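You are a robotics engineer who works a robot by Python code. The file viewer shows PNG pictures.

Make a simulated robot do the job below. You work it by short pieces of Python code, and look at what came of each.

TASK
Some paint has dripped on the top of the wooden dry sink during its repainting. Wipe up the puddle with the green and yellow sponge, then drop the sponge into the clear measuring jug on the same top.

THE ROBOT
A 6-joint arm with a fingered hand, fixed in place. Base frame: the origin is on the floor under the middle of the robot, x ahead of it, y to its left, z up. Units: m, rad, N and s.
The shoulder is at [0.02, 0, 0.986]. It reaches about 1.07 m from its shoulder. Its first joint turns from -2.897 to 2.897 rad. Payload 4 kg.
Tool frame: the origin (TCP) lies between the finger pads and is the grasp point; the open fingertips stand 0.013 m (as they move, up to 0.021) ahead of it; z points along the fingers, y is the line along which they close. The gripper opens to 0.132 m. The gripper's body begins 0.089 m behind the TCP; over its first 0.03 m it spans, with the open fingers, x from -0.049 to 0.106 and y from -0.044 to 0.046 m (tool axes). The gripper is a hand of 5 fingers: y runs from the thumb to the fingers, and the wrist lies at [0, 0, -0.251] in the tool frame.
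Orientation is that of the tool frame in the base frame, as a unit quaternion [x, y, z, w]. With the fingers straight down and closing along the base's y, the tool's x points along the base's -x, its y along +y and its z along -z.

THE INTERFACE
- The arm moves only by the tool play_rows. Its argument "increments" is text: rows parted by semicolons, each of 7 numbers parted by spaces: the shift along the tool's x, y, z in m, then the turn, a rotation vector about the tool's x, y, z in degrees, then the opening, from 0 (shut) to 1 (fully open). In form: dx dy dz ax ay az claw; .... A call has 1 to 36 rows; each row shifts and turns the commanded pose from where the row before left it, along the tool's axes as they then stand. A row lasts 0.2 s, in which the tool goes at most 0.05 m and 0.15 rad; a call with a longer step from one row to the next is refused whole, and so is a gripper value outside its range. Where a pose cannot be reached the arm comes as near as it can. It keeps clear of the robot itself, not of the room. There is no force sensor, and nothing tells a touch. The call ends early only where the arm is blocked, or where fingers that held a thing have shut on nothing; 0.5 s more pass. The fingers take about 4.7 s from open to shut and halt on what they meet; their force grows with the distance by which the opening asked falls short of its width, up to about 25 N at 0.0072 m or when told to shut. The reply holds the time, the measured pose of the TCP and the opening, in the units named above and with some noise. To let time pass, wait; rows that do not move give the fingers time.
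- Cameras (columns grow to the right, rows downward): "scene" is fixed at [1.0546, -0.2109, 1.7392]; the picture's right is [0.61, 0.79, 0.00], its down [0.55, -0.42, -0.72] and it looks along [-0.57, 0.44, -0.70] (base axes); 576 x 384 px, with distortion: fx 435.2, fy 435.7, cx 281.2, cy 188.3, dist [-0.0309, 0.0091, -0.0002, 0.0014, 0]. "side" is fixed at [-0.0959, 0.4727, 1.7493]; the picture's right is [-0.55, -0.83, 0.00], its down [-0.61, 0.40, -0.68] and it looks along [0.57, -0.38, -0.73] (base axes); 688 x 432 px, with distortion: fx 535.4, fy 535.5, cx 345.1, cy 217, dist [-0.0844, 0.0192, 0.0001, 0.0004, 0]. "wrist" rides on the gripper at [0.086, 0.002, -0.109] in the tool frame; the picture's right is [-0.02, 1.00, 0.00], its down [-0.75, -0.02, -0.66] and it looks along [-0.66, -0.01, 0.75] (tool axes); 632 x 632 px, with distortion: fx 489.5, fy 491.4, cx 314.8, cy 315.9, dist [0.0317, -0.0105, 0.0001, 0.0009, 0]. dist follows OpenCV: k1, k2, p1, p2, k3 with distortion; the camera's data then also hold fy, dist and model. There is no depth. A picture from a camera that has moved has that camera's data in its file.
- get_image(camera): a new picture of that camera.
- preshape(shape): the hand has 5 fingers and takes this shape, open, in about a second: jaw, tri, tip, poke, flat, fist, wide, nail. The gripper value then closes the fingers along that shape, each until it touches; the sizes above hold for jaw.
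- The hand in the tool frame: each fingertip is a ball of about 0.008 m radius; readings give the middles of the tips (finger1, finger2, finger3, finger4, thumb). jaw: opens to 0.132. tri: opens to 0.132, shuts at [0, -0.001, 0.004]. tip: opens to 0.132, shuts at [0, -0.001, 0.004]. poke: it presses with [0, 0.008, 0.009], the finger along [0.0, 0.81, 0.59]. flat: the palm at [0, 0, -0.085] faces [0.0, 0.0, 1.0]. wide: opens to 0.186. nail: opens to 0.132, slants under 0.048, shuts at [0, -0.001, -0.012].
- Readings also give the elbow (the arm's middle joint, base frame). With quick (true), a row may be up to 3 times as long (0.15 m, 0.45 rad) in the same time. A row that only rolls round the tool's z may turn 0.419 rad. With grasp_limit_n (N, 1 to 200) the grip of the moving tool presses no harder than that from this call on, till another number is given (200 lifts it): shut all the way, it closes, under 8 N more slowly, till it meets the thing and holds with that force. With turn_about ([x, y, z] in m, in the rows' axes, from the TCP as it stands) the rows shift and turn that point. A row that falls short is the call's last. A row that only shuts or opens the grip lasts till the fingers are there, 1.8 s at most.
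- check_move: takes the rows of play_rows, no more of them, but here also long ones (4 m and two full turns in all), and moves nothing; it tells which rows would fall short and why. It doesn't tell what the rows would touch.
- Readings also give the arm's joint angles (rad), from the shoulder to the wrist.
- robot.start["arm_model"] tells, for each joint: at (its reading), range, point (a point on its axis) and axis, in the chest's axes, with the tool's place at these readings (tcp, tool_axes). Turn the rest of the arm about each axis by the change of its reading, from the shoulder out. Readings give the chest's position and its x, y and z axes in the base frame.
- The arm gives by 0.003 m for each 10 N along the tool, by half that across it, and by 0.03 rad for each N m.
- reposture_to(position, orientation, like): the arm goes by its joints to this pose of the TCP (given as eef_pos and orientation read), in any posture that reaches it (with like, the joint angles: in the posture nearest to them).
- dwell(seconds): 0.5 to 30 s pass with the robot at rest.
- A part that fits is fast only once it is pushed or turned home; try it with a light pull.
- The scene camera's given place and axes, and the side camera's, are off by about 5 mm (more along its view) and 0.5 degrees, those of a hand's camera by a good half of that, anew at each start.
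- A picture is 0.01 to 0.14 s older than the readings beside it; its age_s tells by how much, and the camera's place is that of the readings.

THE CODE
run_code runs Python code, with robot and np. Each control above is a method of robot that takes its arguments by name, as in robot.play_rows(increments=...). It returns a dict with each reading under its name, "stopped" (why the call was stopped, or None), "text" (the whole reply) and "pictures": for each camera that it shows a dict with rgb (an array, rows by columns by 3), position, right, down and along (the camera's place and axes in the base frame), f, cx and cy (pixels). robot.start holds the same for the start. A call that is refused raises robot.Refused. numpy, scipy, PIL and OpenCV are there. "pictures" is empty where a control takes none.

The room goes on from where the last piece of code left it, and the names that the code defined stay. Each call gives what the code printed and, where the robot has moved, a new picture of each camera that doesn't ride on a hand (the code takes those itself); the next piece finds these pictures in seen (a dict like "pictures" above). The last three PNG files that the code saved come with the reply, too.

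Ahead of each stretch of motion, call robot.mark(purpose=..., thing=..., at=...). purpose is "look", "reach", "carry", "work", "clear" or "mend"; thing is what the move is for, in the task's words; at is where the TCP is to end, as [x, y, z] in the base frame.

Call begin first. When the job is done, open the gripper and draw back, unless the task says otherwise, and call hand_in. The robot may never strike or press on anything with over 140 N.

Request:
begin()

```text
The code runs in /workdir/runs/start0.
time_s: 0.0
eef_pos: [0.4572, -0.0629, 1.2032]
orientation: [0.0, 1.0, 0.0, 0.0]
grip_width: 0.1321
shape: jaw
fingertips: [[0.0348, 0.0739, 0.005], [0.0126, 0.074, 0.0046], [-0.0117, 0.074, 0.0049], [-0.0347, 0.0741, 0.0047], [0.0008, -0.0762, 0.0026]]
joint angles: [0.143, 0.096, 0.0, 1.532, 0.0, 1.513, -1.714]
elbow: [0.1023, -0.0139, 1.4363]
chest position: [-0.0001, -0.0006, 0.9863]
chest axes: [[1.0, 0.0, 0.0], [0.0, 1.0, 0.0], [0.0, 0.0, 1.0]]
at 0 s; pictures: scene, side
```

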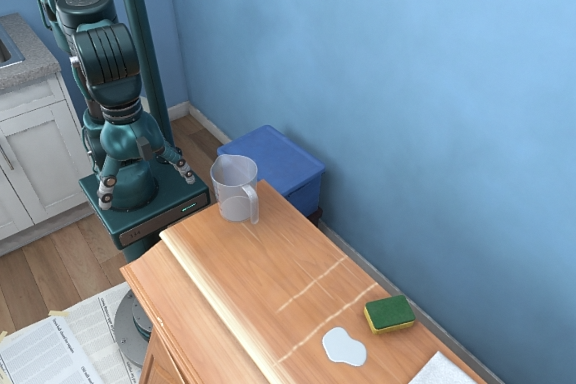

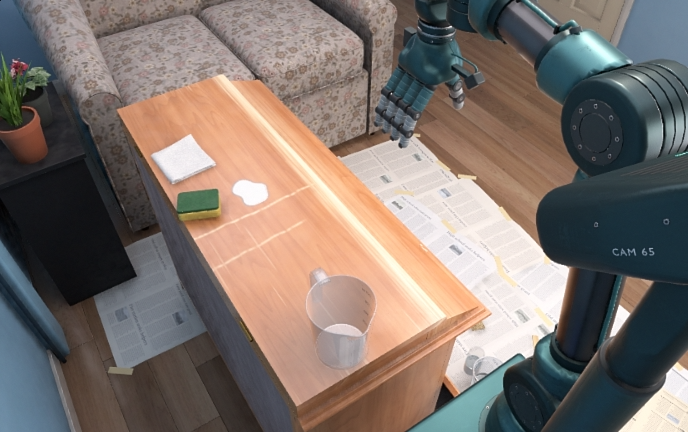

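```python
import cv2
from PIL import Image
print(robot.start.keys())
print(robot.start['arm_model'])
P={}
for c in ['scene','side','wrist']:
    r=robot.get_image(camera=c)
    P[c]=r['pictures'][c]
    print(c,{k:v for k,v in P[c].items() if k!='rgb'})
    im=Image.fromarray(P[c]['rgb'])
    im=im.resize((im.width*2,im.height*2),Image.LANCZOS)
    im.save(c+'.png')
```

```text
dict_keys(['stopped', 'text', 'time_s', 'eef_pos', 'orientation', 'grip_width', 'shape', 'fingertips', 'joint angles', 'elbow', 'chest position', 'chest axes', 'pictures', 'arm_model'])
{'at': [0.14259, 0.09599, 0.0, 1.53205, 0.00017, 1.51372, -1.71374], 'range': [[-2.86234, 2.86234], [-1.46608, 2.05949], [0.0, 0.0], [0.03491, 2.56563], [-1.46608, 1.46608], [-2.00713, 2.00713], [-3.00197, 3.00197]], 'point': [[0.02, 0.0, -0.1761], [0.02, 0.0, 0.0], [0.0329, -0.0019, 0.1358], [0.1029, -0.0119, 0.4488], [0.3752, -0.051, 0.4734], [0.4582, -0.063, 0.4686], [0.4582, -0.0629, 0.3986]], 'axis': [[0.0, 0.0, -1.0], [0.1422, 0.9898, 0.0], [0.0, 0.0, 0.0], [0.1422, 0.9898, 0.0], [-0.0567, 0.0081, -0.9984], [0.1423, 0.9898, 0.0], [-0.0002, 0.0, -1.0]], 'slides': [False, False, False, False, False, False, False], 'tcp': [0.4582, -0.0629, 0.2172], 'tool_axes': [[-1.0, -0.0001, 0.0002], [-0.0001, 1.0, 0.0], [-0.0002, 0.0, -1.0]]}
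scene {'position': array([ 1.0546, -0.2109,  1.7392]), 'right': array([0.6097, 0.7926, 0.    ]), 'down': array([ 0.5515, -0.4242, -0.7182]), 'along': array([-0.5693,  0.4379, -0.6958]), 'f': 435.2, 'cx': 281.2, 'cy': 188.3, 'fy': 435.7, 'dist': array([-0.0309,  0.0091, -0.0002,  0.0014,  0.    ]), 'model': 'radial', 'age_s': 0.042}
side {'position': array([-0.0959,  0.4727,  1.7493]), 'right': array([-0.5517, -0.834 ,  0.    ]), 'down': array([-0.6082,  0.4024, -0.6842]), 'along': array([ 0.5707, -0.3775, -0.7293]), 'f': 535.4, 'cx': 345.1, 'cy': 217.0, 'fy': 535.5, 'dist': array([-0.0844,  0.0192,  0.0001,  0.0004,  0.    ]), 'model': 'radial', 'age_s': 0.046}
wrist {'position': array([ 0.3723, -0.0614,  1.3097]), 'right': array([ 2.040e-02,  9.998e-01, -3.000e-04]), 'down': array([ 0.7542, -0.0152,  0.6565]), 'along': array([ 0.6563, -0.0136, -0.7543]), 'f': 489.5, 'cx': 314.8, 'cy': 315.9, 'fy': 491.4, 'dist': array([ 0.0317, -0.0105,  0.0001,  0.0009,  0.    ]), 'model': 'radial', 'age_s': 0.03}
at 0 s; pictures: scene.png, side.png, wrist.png
```

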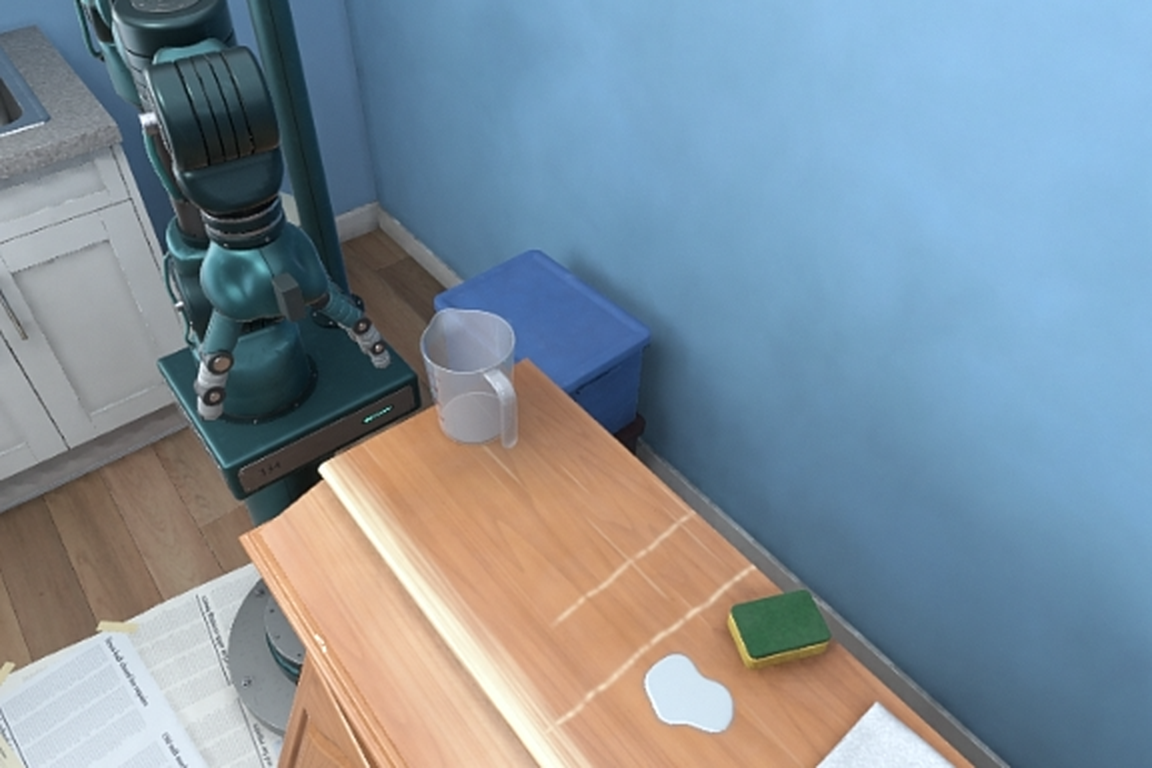

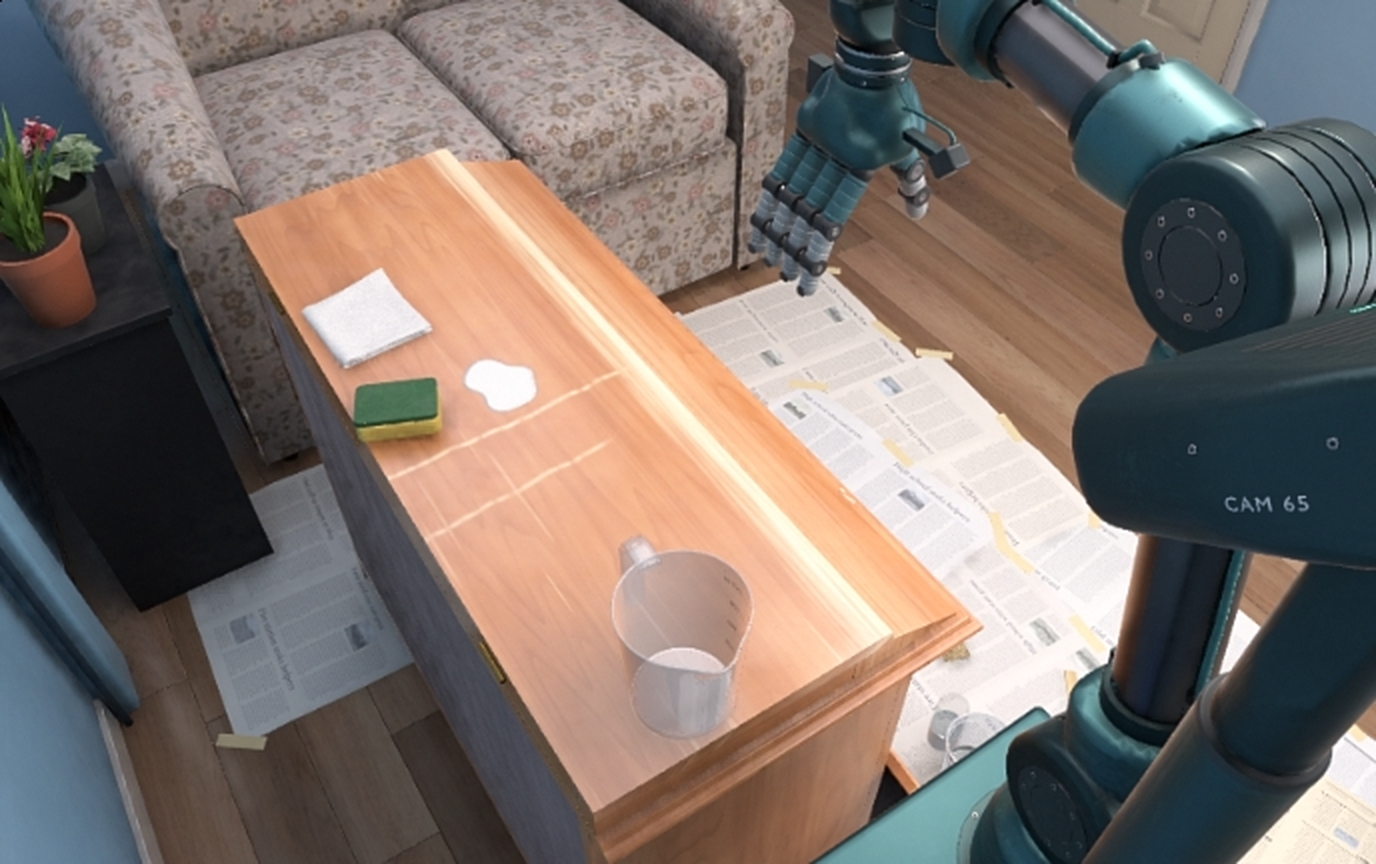

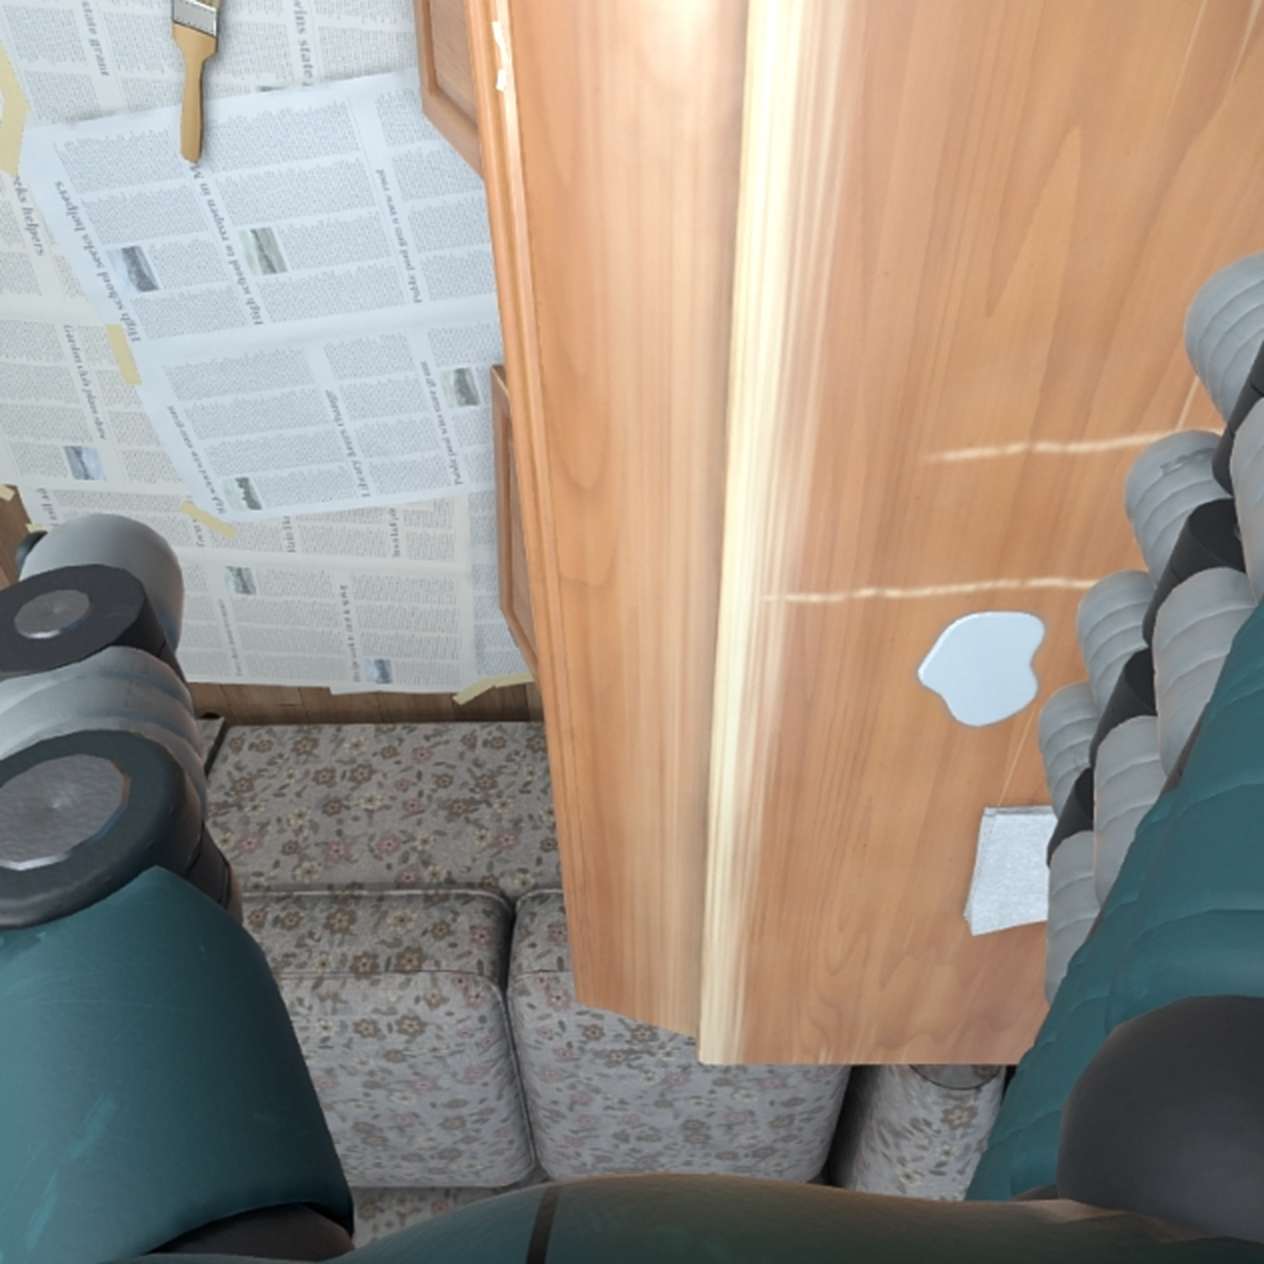

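```python
def avg(c,n=6):
    ps=[robot.get_image(camera=c)['pictures'][c] for i in range(n)]
    p=dict(ps[-1]); p['rgb']=np.mean([q['rgb'].astype(float) for q in ps],0).round().astype(np.uint8)
    for k in ['position','right','down','along']:
        p[k]=np.mean([q[k] for q in ps],0)
    return p
def crop(p,x0,y0,x1,y1,s,name,grid=10):
    im=cv2.resize(p['rgb'][y0:y1,x0:x1],None,fx=s,fy=s,interpolation=cv2.INTER_CUBIC)
    im=np.ascontiguousarray(im)
    for x in range((x0//grid+1)*grid,x1,grid):
        X=int((x-x0+.5)*s); cv2.line(im,(X,0),(X,8),(255,0,0),1); cv2.putText(im,str(x),(X-12,20),0,0.38,(255,0,0),1)
    for y in range((y0//grid+1)*grid,y1,grid):
        Y=int((y-y0+.5)*s); cv2.line(im,(0,Y),(8,Y),(255,0,0),1); cv2.putText(im,str(y),(10,Y+4),0,0.38,(255,0,0),1)
    Image.fromarray(im).save(name)
def Kof(p): return np.array([[p['f'],0,p['cx']],[0,p['fy'],p['cy']],[0,0,1.]])
def ray(p,u,v):
    x,y=cv2.undistortPoints(np.array([[[u,v]]],float),Kof(p),np.array(p['dist']))[0,0]
    d=x*p['right']+y*p['down']+p['along']; return np.array(p['position']),d/np.linalg.norm(d)
def proj(p,X):
    X=np.atleast_2d(X)-p['position']; R=np.array([p['right'],p['down'],p['along']])
    return cv2.projectPoints((X@R.T).reshape(-1,1,3),np.zeros(3),np.zeros(3),Kof(p),np.array(p['dist']))[0].reshape(-1,2)
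def onz(p,u,v,z):
    o,d=ray(p,u,v); return o+d*(z-o[2])/d[2]
def tri(obs):
    A=np.zeros((3,3));b=np.zeros(3);rs=[ray(*o) for o in obs]
    for o,d in rs:
        M=np.eye(3)-np.outer(d,d);A+=M;b+=M@o
    X=np.linalg.solve(A,b)
    return X,[round(float(np.linalg.norm(np.cross(X-o,d))),4) for o,d in rs]
for c in P: P[c]=avg(c)
P0=dict(P)
crop(P['scene'],300,270,470,384,7,'a.png')
crop(P['side'],135,120,305,250,7,'b.png')
crop(P['wrist'],430,280,580,480,5,'c.png')
```

```text
at 0 s; pictures: a.png, b.png, c.png
```

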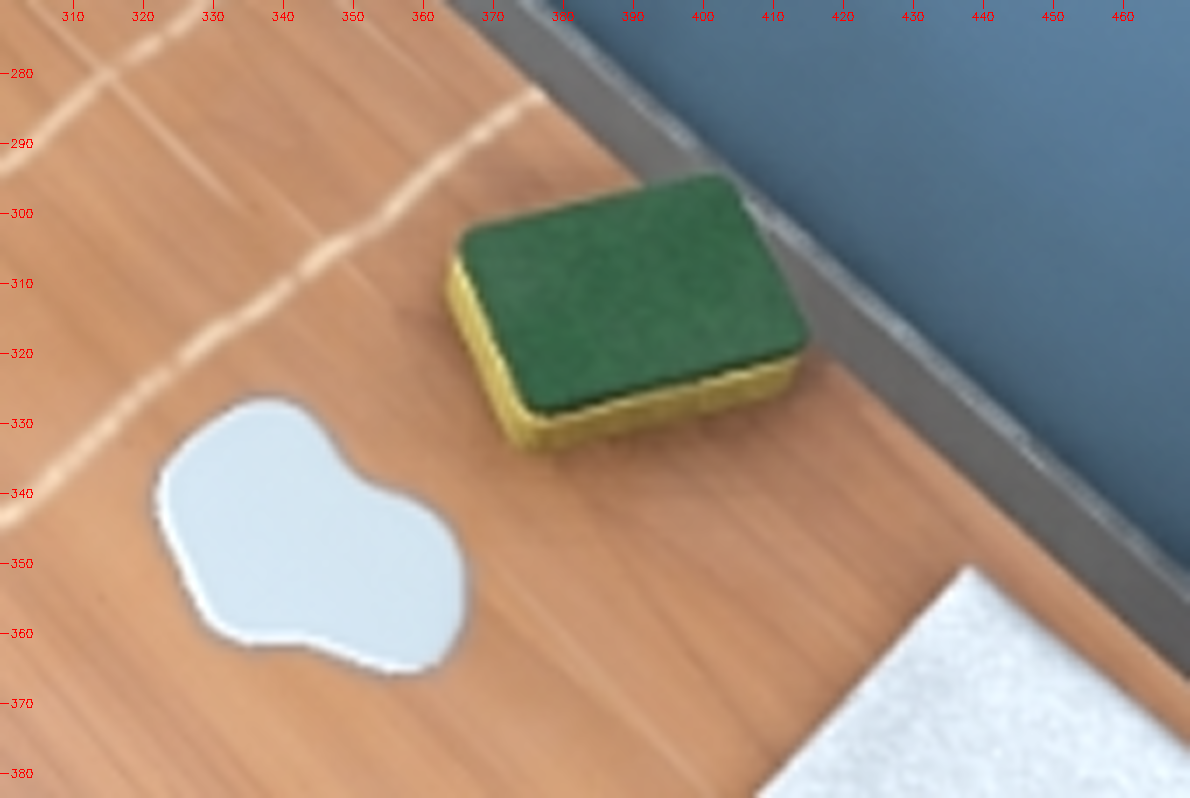

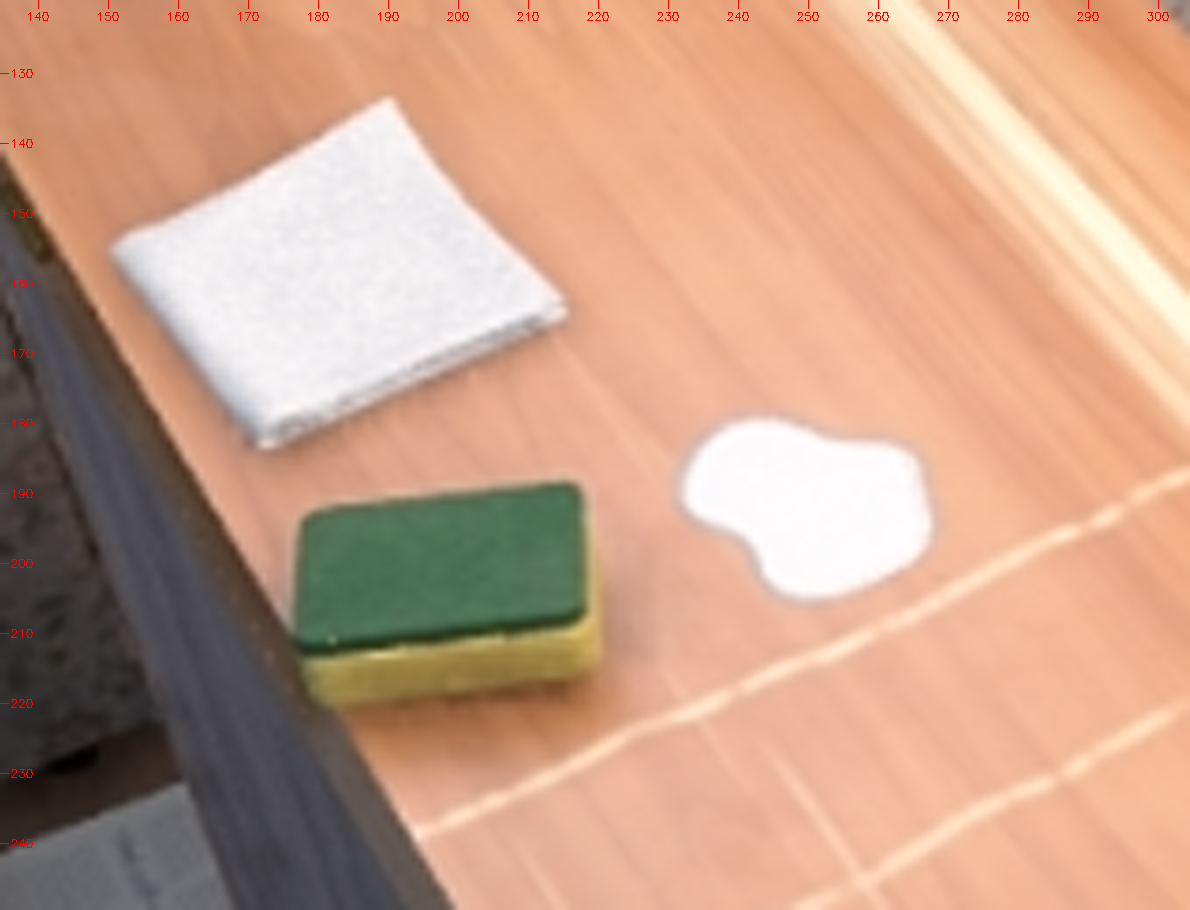

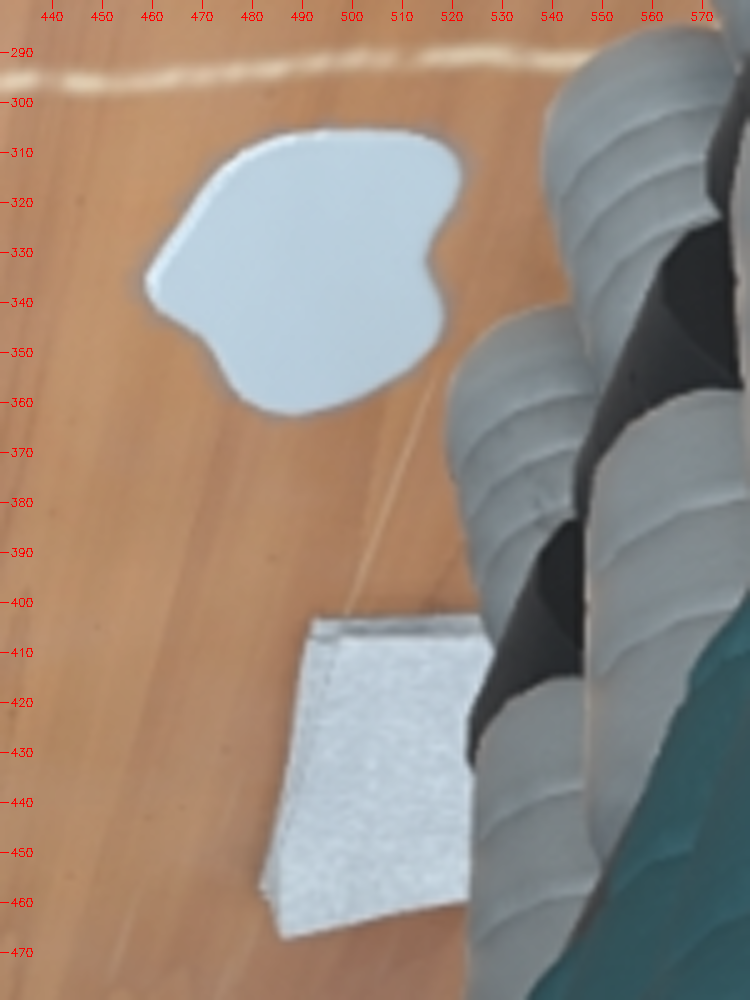

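```python
sc,sd,wr=P0['scene'],P0['side'],P0['wrist']
def A_(x,y): return (sc,300+x/7-.5,270+y/7-.5)
def B_(x,y): return (sd,135+x/7-.5,120+y/7-.5)
def C_(x,y): return (wr,430+x/5-.5,280+y/5-.5)
def pmask(p,seed):
    im=p['rgb'].astype(int); m=((im[...,2]-im[...,0]>-15)&(im[...,2]>170)).astype(np.uint8)
    n,l=cv2.connectedComponents(m); return l==l[seed[1],seed[0]]
ms={'scene':pmask(sc,(343,347)),'side':pmask(sd,(250,192)),'wrist':pmask(wr,(493,332))}
cs={}
for k,m in ms.items():
    ys,xs=np.nonzero(m); cs[k]=(P0[k],xs.mean(),ys.mean()); print(k,len(xs),xs.mean(),ys.mean())
print('puddle',tri(list(cs.values())))
for a,b in [('scene','side'),('scene','wrist'),('side','wrist')]: print(a,b,tri([cs[a],cs[b]]))
print('scratch end',tri([A_(541,92),B_(415,835)]))
print('cross',tri([A_(107,77),B_(866,883)]))
print('cross2',tri([A_(333,252),B_(695,712)]))
print('notch',tri([A_(363,480),B_(745,535),C_(427,260)]))
# sponge top corners
for n,a,b in [('near,-y',(453,231),(587,616)),('near,+y',(727,168),(291,644)),('far,+y',(815,340),(302,510)),('far,-y',(530,412),(582,480))]:
    print(n,tri([A_(*a),B_(*b)]))
print('corner near +y',tri([(sc,263.5,179),(sd,296.5,405)]))
print('corner near -y',tri([(sc,160,233),(sd,445,317)]))
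print('corner far -y',tri([(wr,350,531),(sd,222.5,74)]))
crop(sc,195,140,285,235,9,'a.png')
crop(sd,290,255,395,380,8,'b.png')
```

```text
scene 1159 343.47799827437444 347.31665228645386
side 578 250.12283737024222 191.6955017301038
wrist 2583 491.8826945412311 332.32675183894696
puddle (array([0.7979737 , 0.15362531, 0.8564472 ]), [0.0007, 0.0011, 0.0012])
scene side (array([0.79751345, 0.15427085, 0.85650544]), [0.0006, 0.0006])
scene wrist (array([0.79761474, 0.15267201, 0.85750429]), [0.0006, 0.0006])
side wrist (array([0.80079818, 0.15377252, 0.85379387]), [0.0001, 0.0001])
scratch end (array([0.72911953, 0.32697936, 0.85972891]), [0.0007, 0.0007])
cross (array([0.6338946 , 0.21546787, 0.85798271]), [0.0012, 0.0012])
cross2 (array([0.72982098, 0.22925407, 0.85801259]), [0.0007, 0.0007])
notch (array([0.79390815, 0.17990358, 0.85983959]), [0.0006, 0.0008, 0.001])
near,-y (array([0.75892587, 0.2488926 , 0.88896652]), [0.0005, 0.0005])
near,+y (array([0.79753149, 0.33415765, 0.89133266]), [0.0009, 0.0009])
far,+y (array([0.85479507, 0.30863215, 0.89101462]), [0.0005, 0.0005])
far,-y (array([0.81757381, 0.22352412, 0.88907726]), [0.0012, 0.0012])
corner near +y (array([0.27349066, 0.32639031, 0.86083905]), [0.0022, 0.0022])
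corner near -y (array([ 0.27130656, -0.00948483,  0.85352518]), [0.0036, 0.0036])
corner far -y (array([ 1.32688399, -0.0111181 ,  0.85351751]), [0.0023, 0.0023])
at 0 s; pictures: a.png, b.png
```

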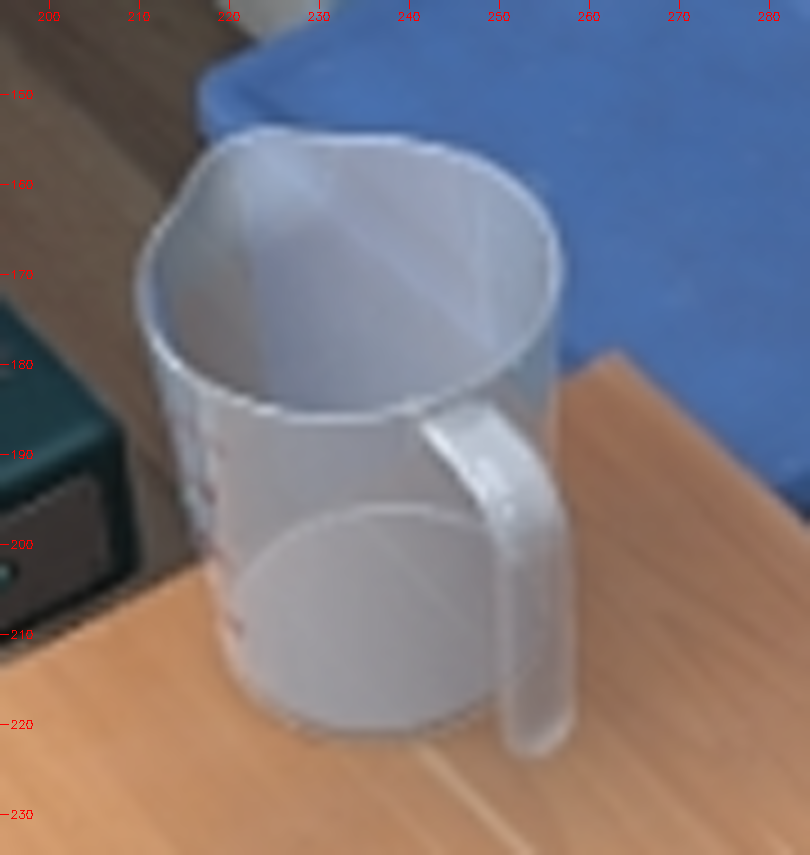

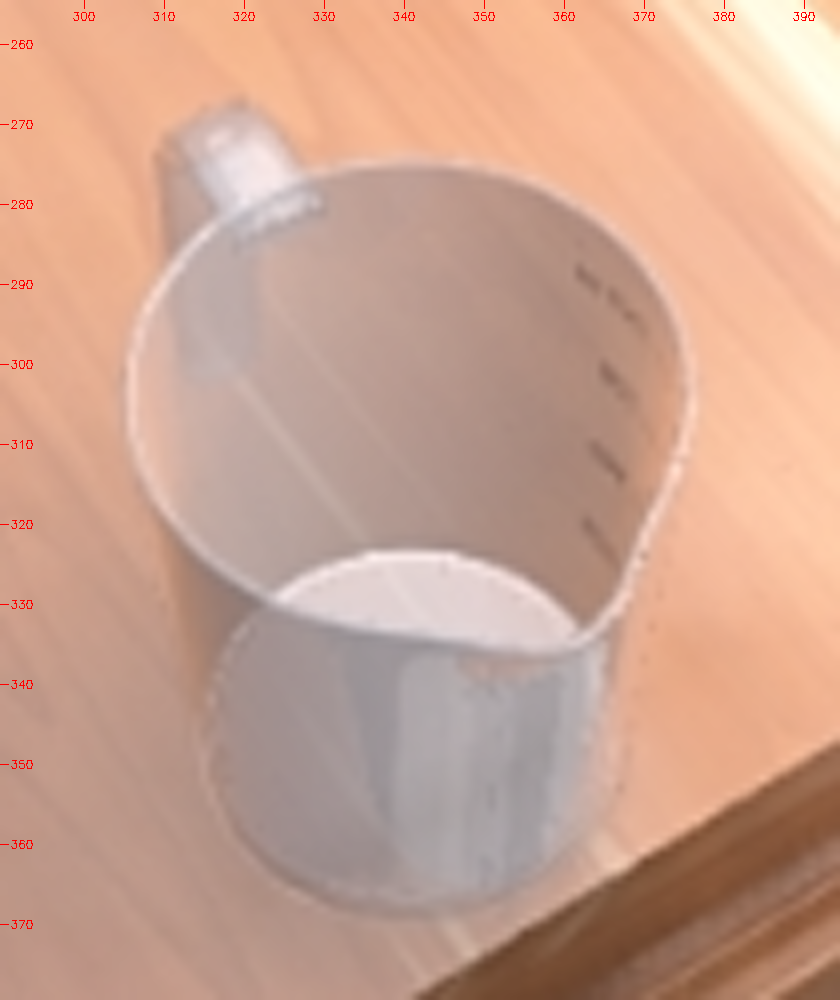

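```python
from scipy.optimize import least_squares
from scipy.spatial.transform import Rotation as Rot, Slerp
ra=[(140,285),(150,335),(190,385),(260,411),(330,418),(400,410),(480,380),(540,325),(560,265),(545,210),(500,170),(430,143)]
rb=[(130,395),(145,310),(200,235),(300,180),(410,161),(520,177),(610,225),(670,300),(691,390),(145,475),(190,545),(260,595)]
obs=[(sc,195+x/9-.5,140+y/9-.5) for x,y in ra]+[(sd,290+x/8-.5,255+y/8-.5) for x,y in rb]
def f(q): return [np.linalg.norm(onz(*o,q[2])[:2]-q[:2])-q[3] for o in obs]
r=least_squares(f,[0.33,0.2,1.0,0.06]); print('rim',r.x,np.round(r.fun,4))
ba=[(225,650),(260,705),(330,735),(400,738),(470,720)]
bb=[(200,750),(225,830),(300,895),(410,917),(520,895),(590,830)]
obs=[(sc,195+x/9-.5,140+y/9-.5) for x,y in ba]+[(sd,290+x/8-.5,255+y/8-.5) for x,y in bb]
r=least_squares(f,[0.33,0.2,0.86,0.05]); print('base',r.x,np.round(r.fun,4))
ZT=0.857
def topview(p,z,x0=0.68,x1=1.0,y0=0.03,y1=0.37,s=2000):
    xs=np.arange(x1,x0,-1/s); ys=np.arange(y1,y0,-1/s)
    X,Y=np.meshgrid(xs,ys,indexing='ij')
    uv=proj(p,np.stack([X.ravel(),Y.ravel(),np.full(X.size,z)],1)).reshape(X.shape+(2,)).astype(np.float32)
    im=cv2.remap(p['rgb'],uv[...,0],uv[...,1],cv2.INTER_CUBIC)
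    for x in np.arange(np.ceil(x0*50)/50,x1,0.02):
        Yp=int((x1-x)*s); cv2.line(im,(0,Yp),(8,Yp),(255,0,0),1); cv2.putText(im,'%.2f'%x,(10,Yp+4),0,0.35,(255,0,0),1)
    for y in np.arange(np.ceil(y0*50)/50,y1,0.02):
        Xp=int((y1-y)*s); cv2.line(im,(Xp,0),(Xp,8),(255,0,0),1); cv2.putText(im,'%.2f'%y,(Xp-12,20),0,0.35,(255,0,0),1)
    return im
Image.fromarray(np.hstack([topview(p,ZT+.001) for p in (sc,sd,wr)])).save('a.png')
Image.fromarray(np.hstack([topview(p,0.890) for p in (sc,sd)])).save('b.png')
for k,m in ms.items():
    c=cv2.findContours(m.astype(np.uint8),cv2.RETR_EXTERNAL,cv2.CHAIN_APPROX_NONE)[0][0][:,0]
    W=np.array([onz(P0[k],u,v,ZT+.001) for u,v in c]); print(k,W.min(0),W.max(0))
    if k=='scene': PUD=W
```

```text
rim [0.32662448 0.19874532 1.00348038 0.05933843] [ 0.0022  0.0024  0.0035  0.0013 -0.0002 -0.0013 -0.002  -0.0028 -0.0025
 -0.0011 -0.0007  0.0002  0.0015  0.0026  0.0025  0.0008 -0.0002 -0.0008
 -0.0014 -0.0026 -0.0036  0.0013  0.001  -0.0001]
base [0.3296142  0.19847618 0.86791174 0.05281131] [ 0.0007  0.0017  0.0006 -0.0005 -0.0014 -0.0012  0.0012  0.0016  0.0001
 -0.0001 -0.0028]
scene [0.75018373 0.11308854 0.858     ] [0.84745777 0.18960939 0.858     ]
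side [0.75386817 0.11828012 0.858     ] [0.84548932 0.18867565 0.858     ]
wrist [0.75390719 0.11137937 0.858     ] [0.85062425 0.18889323 0.858     ]
at 0 s; pictures: b.png
```

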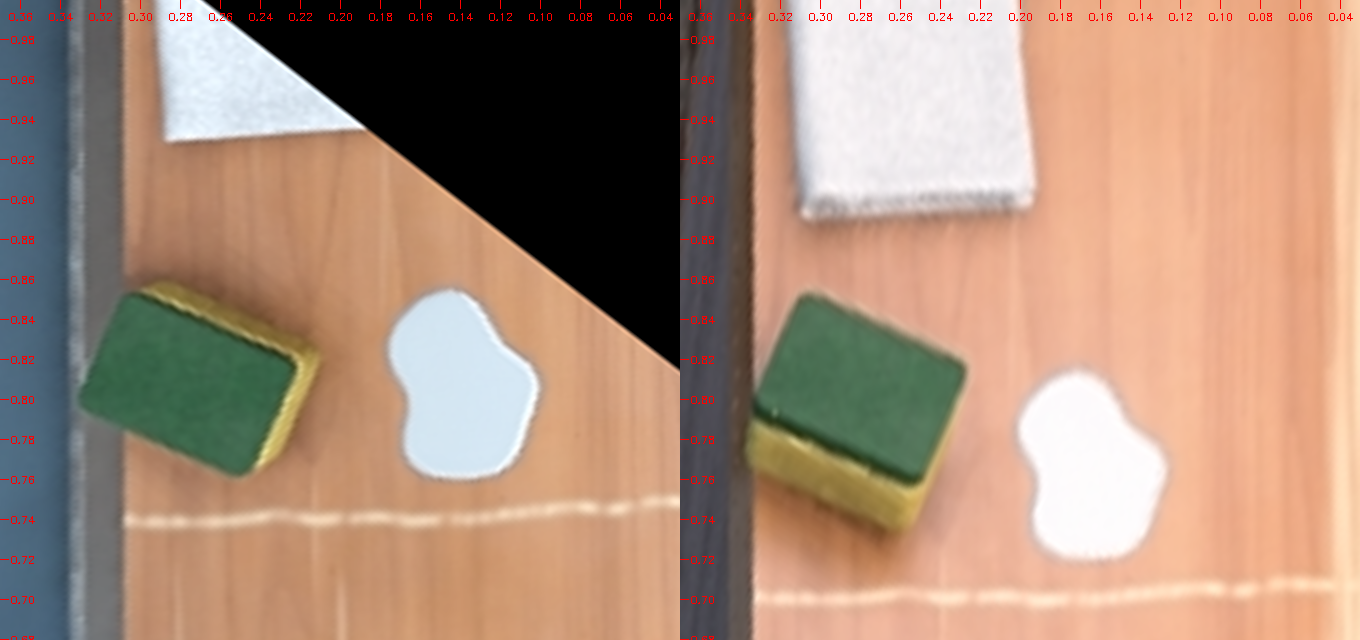

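View /workdir/runs/start0/a.png

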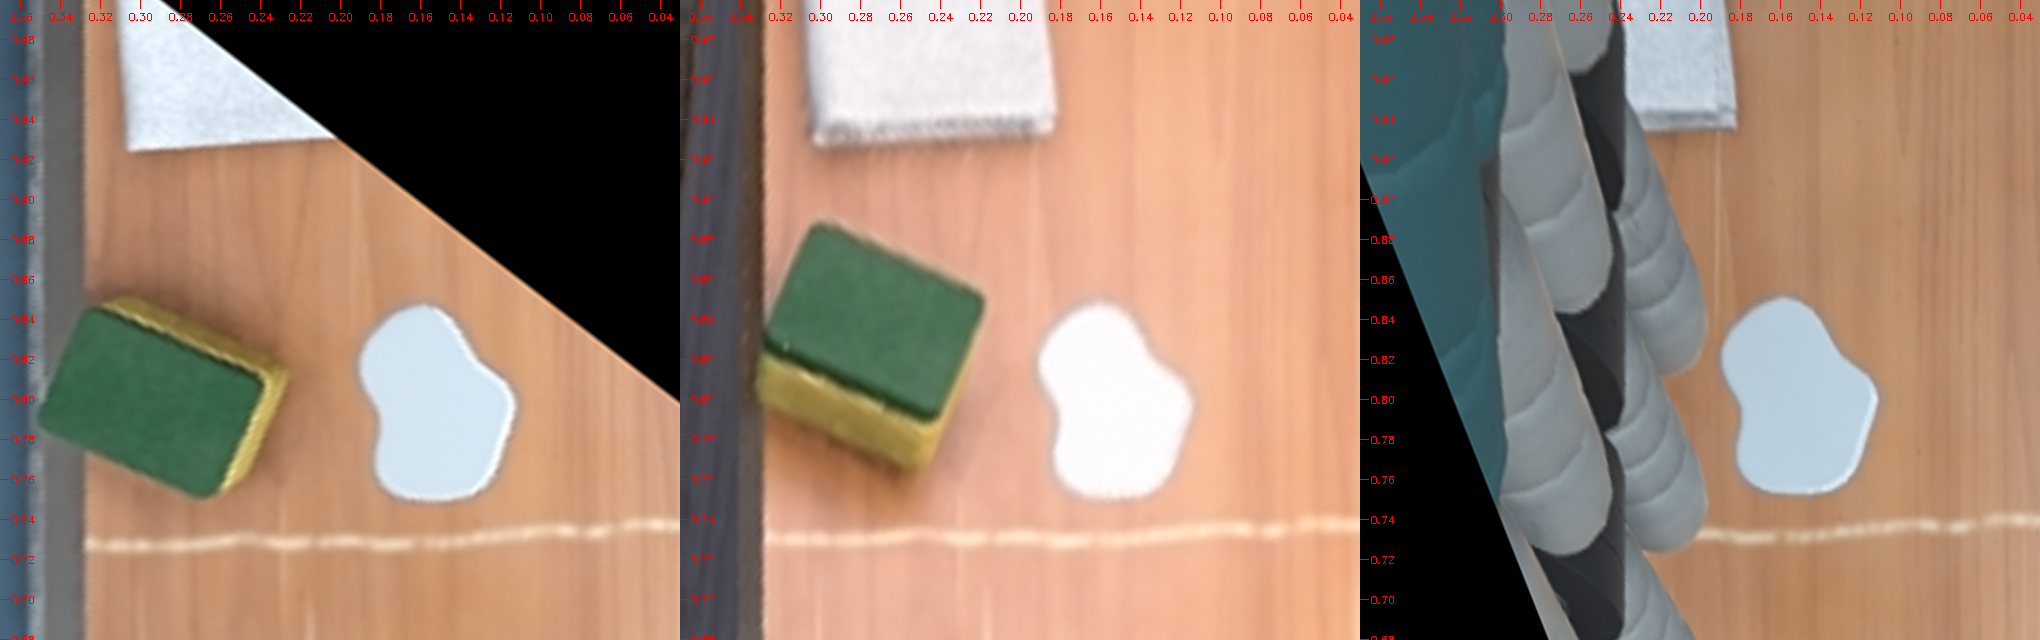

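```python
AM=robot.start['arm_model']; CH=np.array([0,0,0.986])
def fk(q):
    R=np.eye(3);t=np.zeros(3);pts=[]
    for i in range(7):
        p=np.array(AM['point'][i]);a=np.array(AM['axis'][i])
        pts.append(R@p+t+CH)
        if np.linalg.norm(a)<.5: continue
        Ri=Rot.from_rotvec(a/np.linalg.norm(a)*(q[i]-AM['at'][i])).as_matrix()
        t=t+R@(p-Ri@p);R=R@Ri
    return R@np.array(AM['tcp'])+t+CH,R@np.array(AM['tool_axes']).T,pts
def ik(p,R,q0=None):
    q0=np.array(AM['at'] if q0 is None else q0); idx=[0,1,3,4,5,6]; rg=np.array(AM['range'])[idx]
    def g(v):
        q=np.zeros(7);q[idx]=v;pp,RR,_=fk(q); return np.r_[pp-p,0.3*Rot.from_matrix(RR@R.T).as_rotvec()]
    r=least_squares(g,np.clip(q0[idx],rg[:,0]+1e-4,rg[:,1]-1e-4),bounds=(rg[:,0],rg[:,1])); q=np.zeros(7);q[idx]=r.x
    return q,np.linalg.norm(r.fun)
R0=np.diag([-1.,1,-1])
def ori(yaw,lean,side=0):
    # yaw: direction of sponge long axis (= -x tool); lean: fingers point toward that direction
    return Rot.from_euler('z',yaw,degrees=True).as_matrix()@Rot.from_euler('x',-side,degrees=True).as_matrix()@Rot.from_euler('y',-lean,degrees=True).as_matrix()@R0
cmd=dict(p=np.array([0.4578,-0.0629,1.2032]),R=R0.copy(),g=1.0)
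def rows_for(poses,start=None):
    s=start or cmd; p,R=s['p'],s['R'];out=[]
    for (p2,R2,g) in poses:
        d=R.T@(p2-p);a=Rot.from_matrix(R.T@R2).as_rotvec(degrees=True)
        out.append(' '.join(['%.5f'%v for v in d]+['%.4f'%v for v in a]+['%.3f'%g]));p,R=p2,R2
    return '; '.join(out)
for nm,p,R in [('grasp0',[.807,.279,.882],ori(66,0)),('grasp15',[.807,.279,.882],ori(66,15)),('grasp13/2',[.807,.279,.882],ori(66,13,2)),('grasp12/3',[.807,.279,.882],ori(66,12,3)),('pre',[.797,.262,.95],ori(66,15)),
               ('wipe66',[.84,.15,.88],ori(66,15)),('wipe40',[.85,.15,.88],ori(40,15)),('wipe10',[.86,.15,.88],ori(10,15)),
               ('drop66',[.327,.199,1.06],ori(66,-50)),('drop40',[.327,.199,1.06],ori(40,-50)),('drop10',[.327,.199,1.06],ori(10,-50)),('drop90',[.327,.199,1.06],ori(90,-50)),('drop-20',[.327,.199,1.06],ori(-20,-50))]:
    q,e=ik(np.array(p),R); print(nm,q.round(2),round(e,4),'elbow',fk(q)[2][3].round(3),'z',R[:,2].round(2))
    print('   ',robot.check_move(increments=rows_for([(np.array(p),R,1)]))['text'][:300])
print('wall',onz(sc,188,113,0),onz(sc,320,228,0),onz(sd,82,430,0))
```

```text
grasp0 [-0.34  1.31  0.    0.2   0.    1.58 -2.38] 0.0245 elbow [0.444 0.15  1.066] z [ 0.  0. -1.]
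    would fall short: row 1 (row 1: the arm is stretched; short by 0.049 m and 0.087 rad; no clear posture reaches the last pose from here; it does with the tool turned by [-0.209, -0.471, 0.0] rad about the base axes)
fingertips at the last pose, as now bent (base frame): [[0.725, 0.277, 0.876], [0.735
grasp15 [-0.22  1.2   0.    0.46 -0.67  1.24 -1.85] 0.008 elbow [0.448 0.094 1.113] z [ 0.11  0.24 -0.97]
    would fall short: row 1 (row 1: the arm is stretched; short by 0.021 m and 0.035 rad; no clear posture reaches the last pose from here; it does with the tool turned by [-0.105, -0.227, -0.07] rad about the base axes)
fingertips at the last pose, as now bent (base frame): [[0.726, 0.279, 0.868], [0.7
grasp13/2 [-0.24  1.21  0.    0.43 -0.57  1.28 -1.92] 0.0033 elbow [0.447 0.104 1.109] z [ 0.12  0.19 -0.97]
    would fall short: row 1 (row 1: the arm is stretched; short by 0.007 m and 0.017 rad; no clear posture reaches the last pose from here; it does with the tool turned by [-0.105, -0.227, -0.052] rad about the base axes)
fingertips at the last pose, as now bent (base frame): [[0.727, 0.279, 0.866], [0.
grasp12/3 [-0.25  1.21  0.    0.41 -0.52  1.31 -1.96] 0.0009 elbow [0.447 0.109 1.107] z [ 0.13  0.17 -0.98]
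    every row is in reach
fingertips at the last pose, as now bent (base frame): [[0.727, 0.278, 0.865], [0.736, 0.299, 0.87], [0.745, 0.321, 0.875], [0.754, 0.341, 0.88], [0.877, 0.249, 0.883]]
pre [-0.19  1.09  0.    0.53 -0.73  1.27 -1.8 ] 0.0143 elbow [0.433 0.082 1.162] z [ 0.11  0.24 -0.97]
    would fall short: row 1 (row 1: the arm can't take that pose from this posture; short by 0.042 m and 0.087 rad; no clear posture reaches the last pose from here; it does with the tool turned by [-0.105, -0.227, -0.07] rad about the base axes)
fingertips at the last pose, as now bent (base frame): [[
wipe66 [-0.05  1.2   0.    0.48 -0.71  1.23 -1.97] 0.0159 elbow [0.458 0.021 1.114] z [ 0.11  0.24 -0.97]
    would fall short: row 1 (row 1: the arm can't take that pose from this posture; short by 0.042 m and 0.087 rad; no clear posture reaches the last pose from here; it does with the tool turned by [-0.105, -0.227, -0.07] rad about the base axes)
fingertips at the last pose, as now bent (base frame): [[
wipe40 [-0.09  1.17  0.    0.52 -0.42  1.2  -1.77] 0.0 elbow [0.453 0.041 1.126] z [ 0.2   0.17 -0.97]
    every row is in reach
fingertips at the last pose, as now bent (base frame): [[0.778, 0.186, 0.866], [0.795, 0.2, 0.872], [0.813, 0.215, 0.878], [0.83, 0.229, 0.884], [0.9, 0.092, 0.877]]
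wipe10 [-0.18  1.13  0.    0.6   0.    1.14 -1.57] 0.0 elbow [0.442 0.076 1.142] z [ 0.25  0.04 -0.97]
    every row is in reach
fingertips at the last pose, as now bent (base frame): [[0.815, 0.217, 0.866], [0.837, 0.221, 0.872], [0.86, 0.225, 0.878], [0.882, 0.229, 0.884], [0.874, 0.075, 0.877]]
drop66 [-0.63  0.51  0.    1.67 -1.13  2.01 -0.83] 0.0 elbow [0.226 0.15  1.364] z [-0.31 -0.7  -0.64]
    would fall short: row 1 (row 1: the arm can't take that pose from this posture; short by 0.301 m and 1.309 rad; another posture of the arm reaches the last pose)
fingertips at the last pose, as now bent (base frame): [[0.249, 0.205, 1.083], [0.255, 0.218, 1.066], [0.261, 0.233, 1.047], [0.267, 0.246
drop40 [-0.57  0.46  0.    1.68 -0.32  1.89 -1.35] 0.0 elbow [0.219 0.128 1.376] z [-0.59 -0.49 -0.64]
    would fall short: row 1 (row 1: the arm can't take that pose from this posture; short by 0.301 m and 1.012 rad; another posture of the arm reaches the last pose)
fingertips at the last pose, as now bent (base frame): [[0.26, 0.239, 1.083], [0.271, 0.248, 1.066], [0.283, 0.258, 1.047], [0.294, 0.268,
drop10 [-0.56  0.49  0.    1.67  0.87  1.95 -2.16] 0.0 elbow [0.232 0.131 1.368] z [-0.75 -0.13 -0.64]
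    would fall short: row 1 (row 1: the arm can't take that pose from this posture; short by 0.285 m and 0.785 rad; another posture of the arm reaches the last pose)
fingertips at the last pose, as now bent (base frame): [[0.289, 0.267, 1.083], [0.303, 0.27, 1.066], [0.318, 0.272, 1.047], [0.333, 0.275,
drop90 [-0.71  0.49  0.    1.7  -1.47  2.01 -0.76] 0.0621 elbow [0.208 0.162 1.369] z [-0.   -0.77 -0.64]
    would fall short: row 1 (row 1: the arm can't take that pose from this posture; short by 0.297 m and 1.606 rad; no clear posture reaches the last pose from here; it does with the tool turned by [0.262, 0.0, 0.0] rad about the base axes)
fingertips at the last pose, as now bent (base frame): [[0.253,
drop-20 [-0.45  0.49  0.    1.7   1.47  2.01 -2.43] 0.0505 elbow [0.246 0.11  1.367] z [-0.72  0.26 -0.64]
    would fall short: row 1 (row 1: the arm can't take that pose from this posture; short by 0.283 m and 0.82 rad; no clear posture reaches the last pose from here; it does with the tool turned by [0.052, -0.209, -0.14] rad about the base axes)
fingertips at the last pose, as now bent (base frame): [[0.
wall [-1.36814278  0.82746743  0.        ] [-0.0070053   0.86264978  0.        ] [0.9443442  0.83947455 0.        ]
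at 0 s; pictures: scene, side
```

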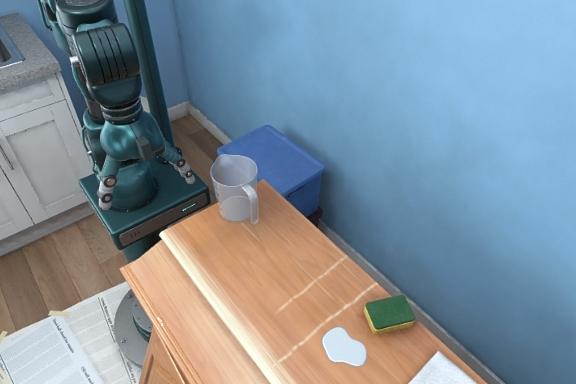

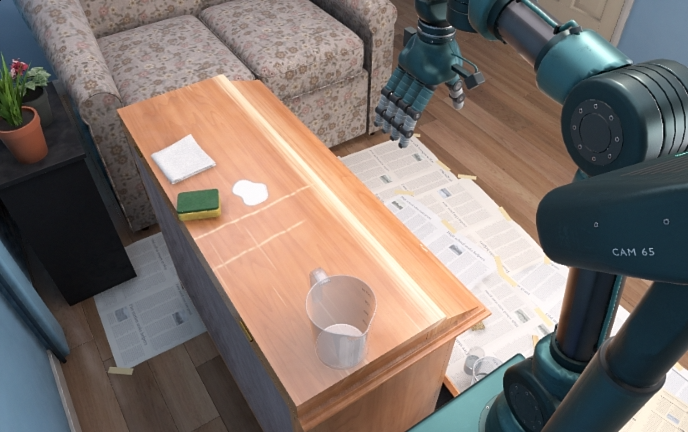

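```python
RZ=np.diag([-1.,-1,1])
def oriB(yaw,lean,side=0): return ori(yaw,lean,side)@RZ
SC=np.array([0.807,0.279]); SY=66
for lean,side in [(12,4),(11,4),(11,5),(10,5),(10,6),(9,6),(9,7),(8,7),(12,5),(13,4),(14,4)]:
    R=oriB(SY,lean,side)
    p=np.r_[SC,ZT+0.018]-0.012*R[:,2]-0.002*np.array([np.cos(np.radians(SY)),np.sin(np.radians(SY)),0])
    q,e=ik(p,R,[-.25,1.1,0,.6,-.3,1.3,1.1]); q2,e2=ik(p-0.04*R[:,2],R,q)
    print(lean,side,p.round(4),q.round(2),round(e,4),'|',q2.round(2),round(e2,4))
```

```text
12 4 [0.8044 0.2752 0.8867] [-0.27  1.13  0.    0.59 -0.35  1.22  1.02] 0.0 | [-0.25  1.1   0.    0.53 -0.45  1.29  1.11] 0.0
11 4 [0.8045 0.2754 0.8868] [-0.27  1.15  0.    0.55 -0.34  1.25  1.02] 0.0 | [-0.25  1.14  0.    0.45 -0.51  1.35  1.17] 0.0004
11 5 [0.8043 0.2755 0.8867] [-0.28  1.12  0.    0.61 -0.26  1.21  0.95] 0.0 | [-0.27  1.08  0.    0.59 -0.32  1.27  1.  ] 0.0
10 5 [0.8044 0.2757 0.8868] [-0.29  1.13  0.    0.58 -0.24  1.24  0.93] 0.0 | [-0.28  1.1   0.    0.55 -0.3   1.31  0.99] 0.0
10 6 [0.8042 0.2758 0.8868] [-0.3   1.11  0.    0.63 -0.17  1.2   0.88] 0.0 | [-0.29  1.06  0.    0.62 -0.21  1.26  0.91] 0.0
9 6 [0.8043 0.276  0.8868] [-0.31  1.12  0.    0.6  -0.15  1.24  0.86] 0.0 | [-0.3   1.08  0.    0.58 -0.18  1.3   0.89] 0.0
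9 7 [0.8041 0.276  0.8868] [-0.32  1.1   0.    0.64 -0.1   1.2   0.82] 0.0 | [-0.31  1.06  0.    0.64 -0.11  1.25  0.84] 0.0
8 7 [0.8042 0.2762 0.8868] [-0.33  1.12  0.    0.61 -0.06  1.23  0.8 ] 0.0 | [-0.32  1.07  0.    0.6  -0.08  1.29  0.81] 0.0
12 5 [0.8042 0.2753 0.8867] [-0.28  1.1   0.    0.65 -0.28  1.18  0.95] 0.0 | [-0.27  1.06  0.    0.63 -0.33  1.23  1.  ] 0.0
13 4 [0.8043 0.275  0.8867] [-0.26  1.12  0.    0.62 -0.36  1.18  1.02] 0.0 | [-0.25  1.08  0.    0.59 -0.44  1.25  1.09] 0.0
14 4 [0.8043 0.2749 0.8866] [-0.26  1.1   0.    0.65 -0.37  1.15  1.02] 0.0 | [-0.24  1.06  0.    0.63 -0.44  1.21  1.08] 0.0
at 0 s; pictures: none, as the robot has not moved
```

```python
def ease(n):
    # trapezoid speed profile
    v=np.minimum(1,np.minimum(np.arange(1,n+1),np.arange(n,0,-1))/3.0); s=np.cumsum(v); return s/s[-1]
def bez(ps,t):
    ps=[np.array(p,float) for p in ps]
    while len(ps)>1: ps=[a*(1-t)+b*t for a,b in zip(ps,ps[1:])]
    return ps[0]
def split(R):
    # R = tilt * Rz(yaw) * R0
    z=R[:,2]; ax=np.cross([0,0,-1],z); s=np.linalg.norm(ax); v=ax/s*np.arctan2(s,-z[2]) if s>1e-9 else np.zeros(3)
    M=Rot.from_rotvec(-v).as_matrix()@R@R0.T; return v,np.arctan2(M[1,0],M[0,0])
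def azi(p): return np.arctan2(p[1],p[0]-0.02)
def path(ctrl,Ra,Rb,ga,gb,n,tf=None):
    va,ya=split(Ra);vb,yb=split(Rb); dy=(yb-ya+np.pi)%(2*np.pi)-np.pi
    va=Rot.from_euler('z',-azi(ctrl[0])).apply(va); vb=Rot.from_euler('z',-azi(ctrl[-1])).apply(vb)
    out=[]
    for t in ease(n):
        p=bez(ctrl,t); u=tf(t) if tf else t
        v=Rot.from_euler('z',azi(p)).apply(va*(1-u)+vb*u)
        out.append((p,Rot.from_rotvec(v).as_matrix()@Rot.from_euler('z',ya+dy*u).as_matrix()@R0,ga*(1-t)+gb*t))
    return out
last=robot.start
def audit(poses,show=True):
    q=np.array(last['joint angles']);p,R=cmd['p'],cmd['R']
    for p2,R2,g in poses:
        q,e=ik(p2,R2,q)
        if show: print(p2.round(3),'step %.3f %.3f'%(np.linalg.norm(p2-p),Rot.from_matrix(R.T@R2).magnitude()),q.round(2),round(e,4))
        p,R=p2,R2
    print(robot.check_move(increments=rows_for(poses))['text'])
def go(poses,**kw):
    global last
    r=robot.play_rows(increments=rows_for(poses),**kw); last=r
    cmd.update(p=np.array(poses[-1][0]),R=poses[-1][1],g=poses[-1][2])
    print(r['text']); print('stopped',r['stopped'],'err',(np.array(r['eef_pos'])-cmd['p']).round(4),(Rot.from_quat(r['orientation'])*Rot.from_matrix(cmd['R']).inv()).as_rotvec(degrees=True).round(2))
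    return r
RG=oriB(66,10,5); PG=np.array([0.8044,0.2757,0.8868]); PRE=PG-0.06*RG[:,2]
poses=path([cmd['p'],PRE-0.16*RG[:,2]+np.array([-.05,-.05,0]),PRE],cmd['R'],RG,1,0.70,22)
audit(poses)
```

```text
[ 0.467 -0.054  1.2  ] step 0.013 0.033 [ 0.12  0.11  0.    1.52 -0.02  1.5  -1.65] 0.0
[ 0.484 -0.037  1.193] step 0.025 0.066 [ 0.09  0.14  0.    1.5  -0.04  1.49 -1.52] 0.0
[ 0.509 -0.013  1.183] step 0.037 0.100 [ 0.04  0.19  0.    1.47 -0.07  1.46 -1.35] 0.0
[0.533 0.011 1.172] step 0.035 0.100 [-0.    0.24  0.    1.43 -0.09  1.44 -1.19] 0.0
[0.556 0.034 1.161] step 0.034 0.100 [-0.04  0.29  0.    1.39 -0.1   1.43 -1.03] 0.0
[0.578 0.056 1.149] step 0.033 0.100 [-0.07  0.34  0.    1.34 -0.11  1.41 -0.89] 0.0
[0.599 0.077 1.138] step 0.032 0.100 [-0.1   0.39  0.    1.3  -0.13  1.4  -0.75] 0.0
[0.619 0.097 1.126] step 0.031 0.100 [-0.13  0.44  0.    1.25 -0.14  1.39 -0.61] 0.0
[0.638 0.116 1.114] step 0.030 0.100 [-0.15  0.5   0.    1.19 -0.16  1.38 -0.47] 0.0
[0.657 0.134 1.101] step 0.029 0.100 [-0.17  0.55  0.    1.14 -0.17  1.37 -0.34] 0.0
[0.674 0.151 1.089] step 0.027 0.100 [-0.19  0.6   0.    1.08 -0.19  1.37 -0.21] 0.0
[0.691 0.167 1.076] step 0.026 0.100 [-0.2   0.65  0.    1.03 -0.2   1.36 -0.08] 0.0
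[0.706 0.182 1.062] step 0.025 0.100 [-0.22  0.7   0.    0.97 -0.22  1.36  0.05] 0.0
[0.72  0.196 1.049] step 0.024 0.100 [-0.23  0.75  0.    0.91 -0.24  1.36  0.18] 0.0
[0.734 0.209 1.035] step 0.023 0.100 [-0.24  0.8   0.    0.85 -0.26  1.36  0.31] 0.0
[0.747 0.221 1.021] step 0.023 0.100 [-0.25  0.85  0.    0.79 -0.28  1.36  0.44] 0.0
[0.758 0.233 1.006] step 0.022 0.100 [-0.25  0.9   0.    0.73 -0.3   1.36  0.56] 0.0
[0.769 0.243 0.991] step 0.021 0.100 [-0.26  0.95  0.    0.67 -0.32  1.36  0.69] 0.0
[0.779 0.252 0.976] step 0.020 0.100 [-0.26  1.    0.    0.61 -0.34  1.36  0.82] 0.0
[0.788 0.261 0.961] step 0.020 0.100 [-0.27  1.05  0.    0.55 -0.37  1.36  0.95] 0.0
[0.793 0.266 0.951] step 0.013 0.066 [-0.27  1.08  0.    0.51 -0.39  1.36  1.03] 0.0
[0.795 0.268 0.946] step 0.006 0.033 [-0.27  1.1   0.    0.49 -0.39  1.36  1.07] 0.0
every row is in reach
fingertips at the last pose, as now bent (base frame): [[0.877, 0.271, 0.953], [0.868, 0.25, 0.949], [0.859, 0.228, 0.944], [0.85, 0.207, 0.94], [0.727, 0.299, 0.935]]
at 0 s; pictures: scene, side
```

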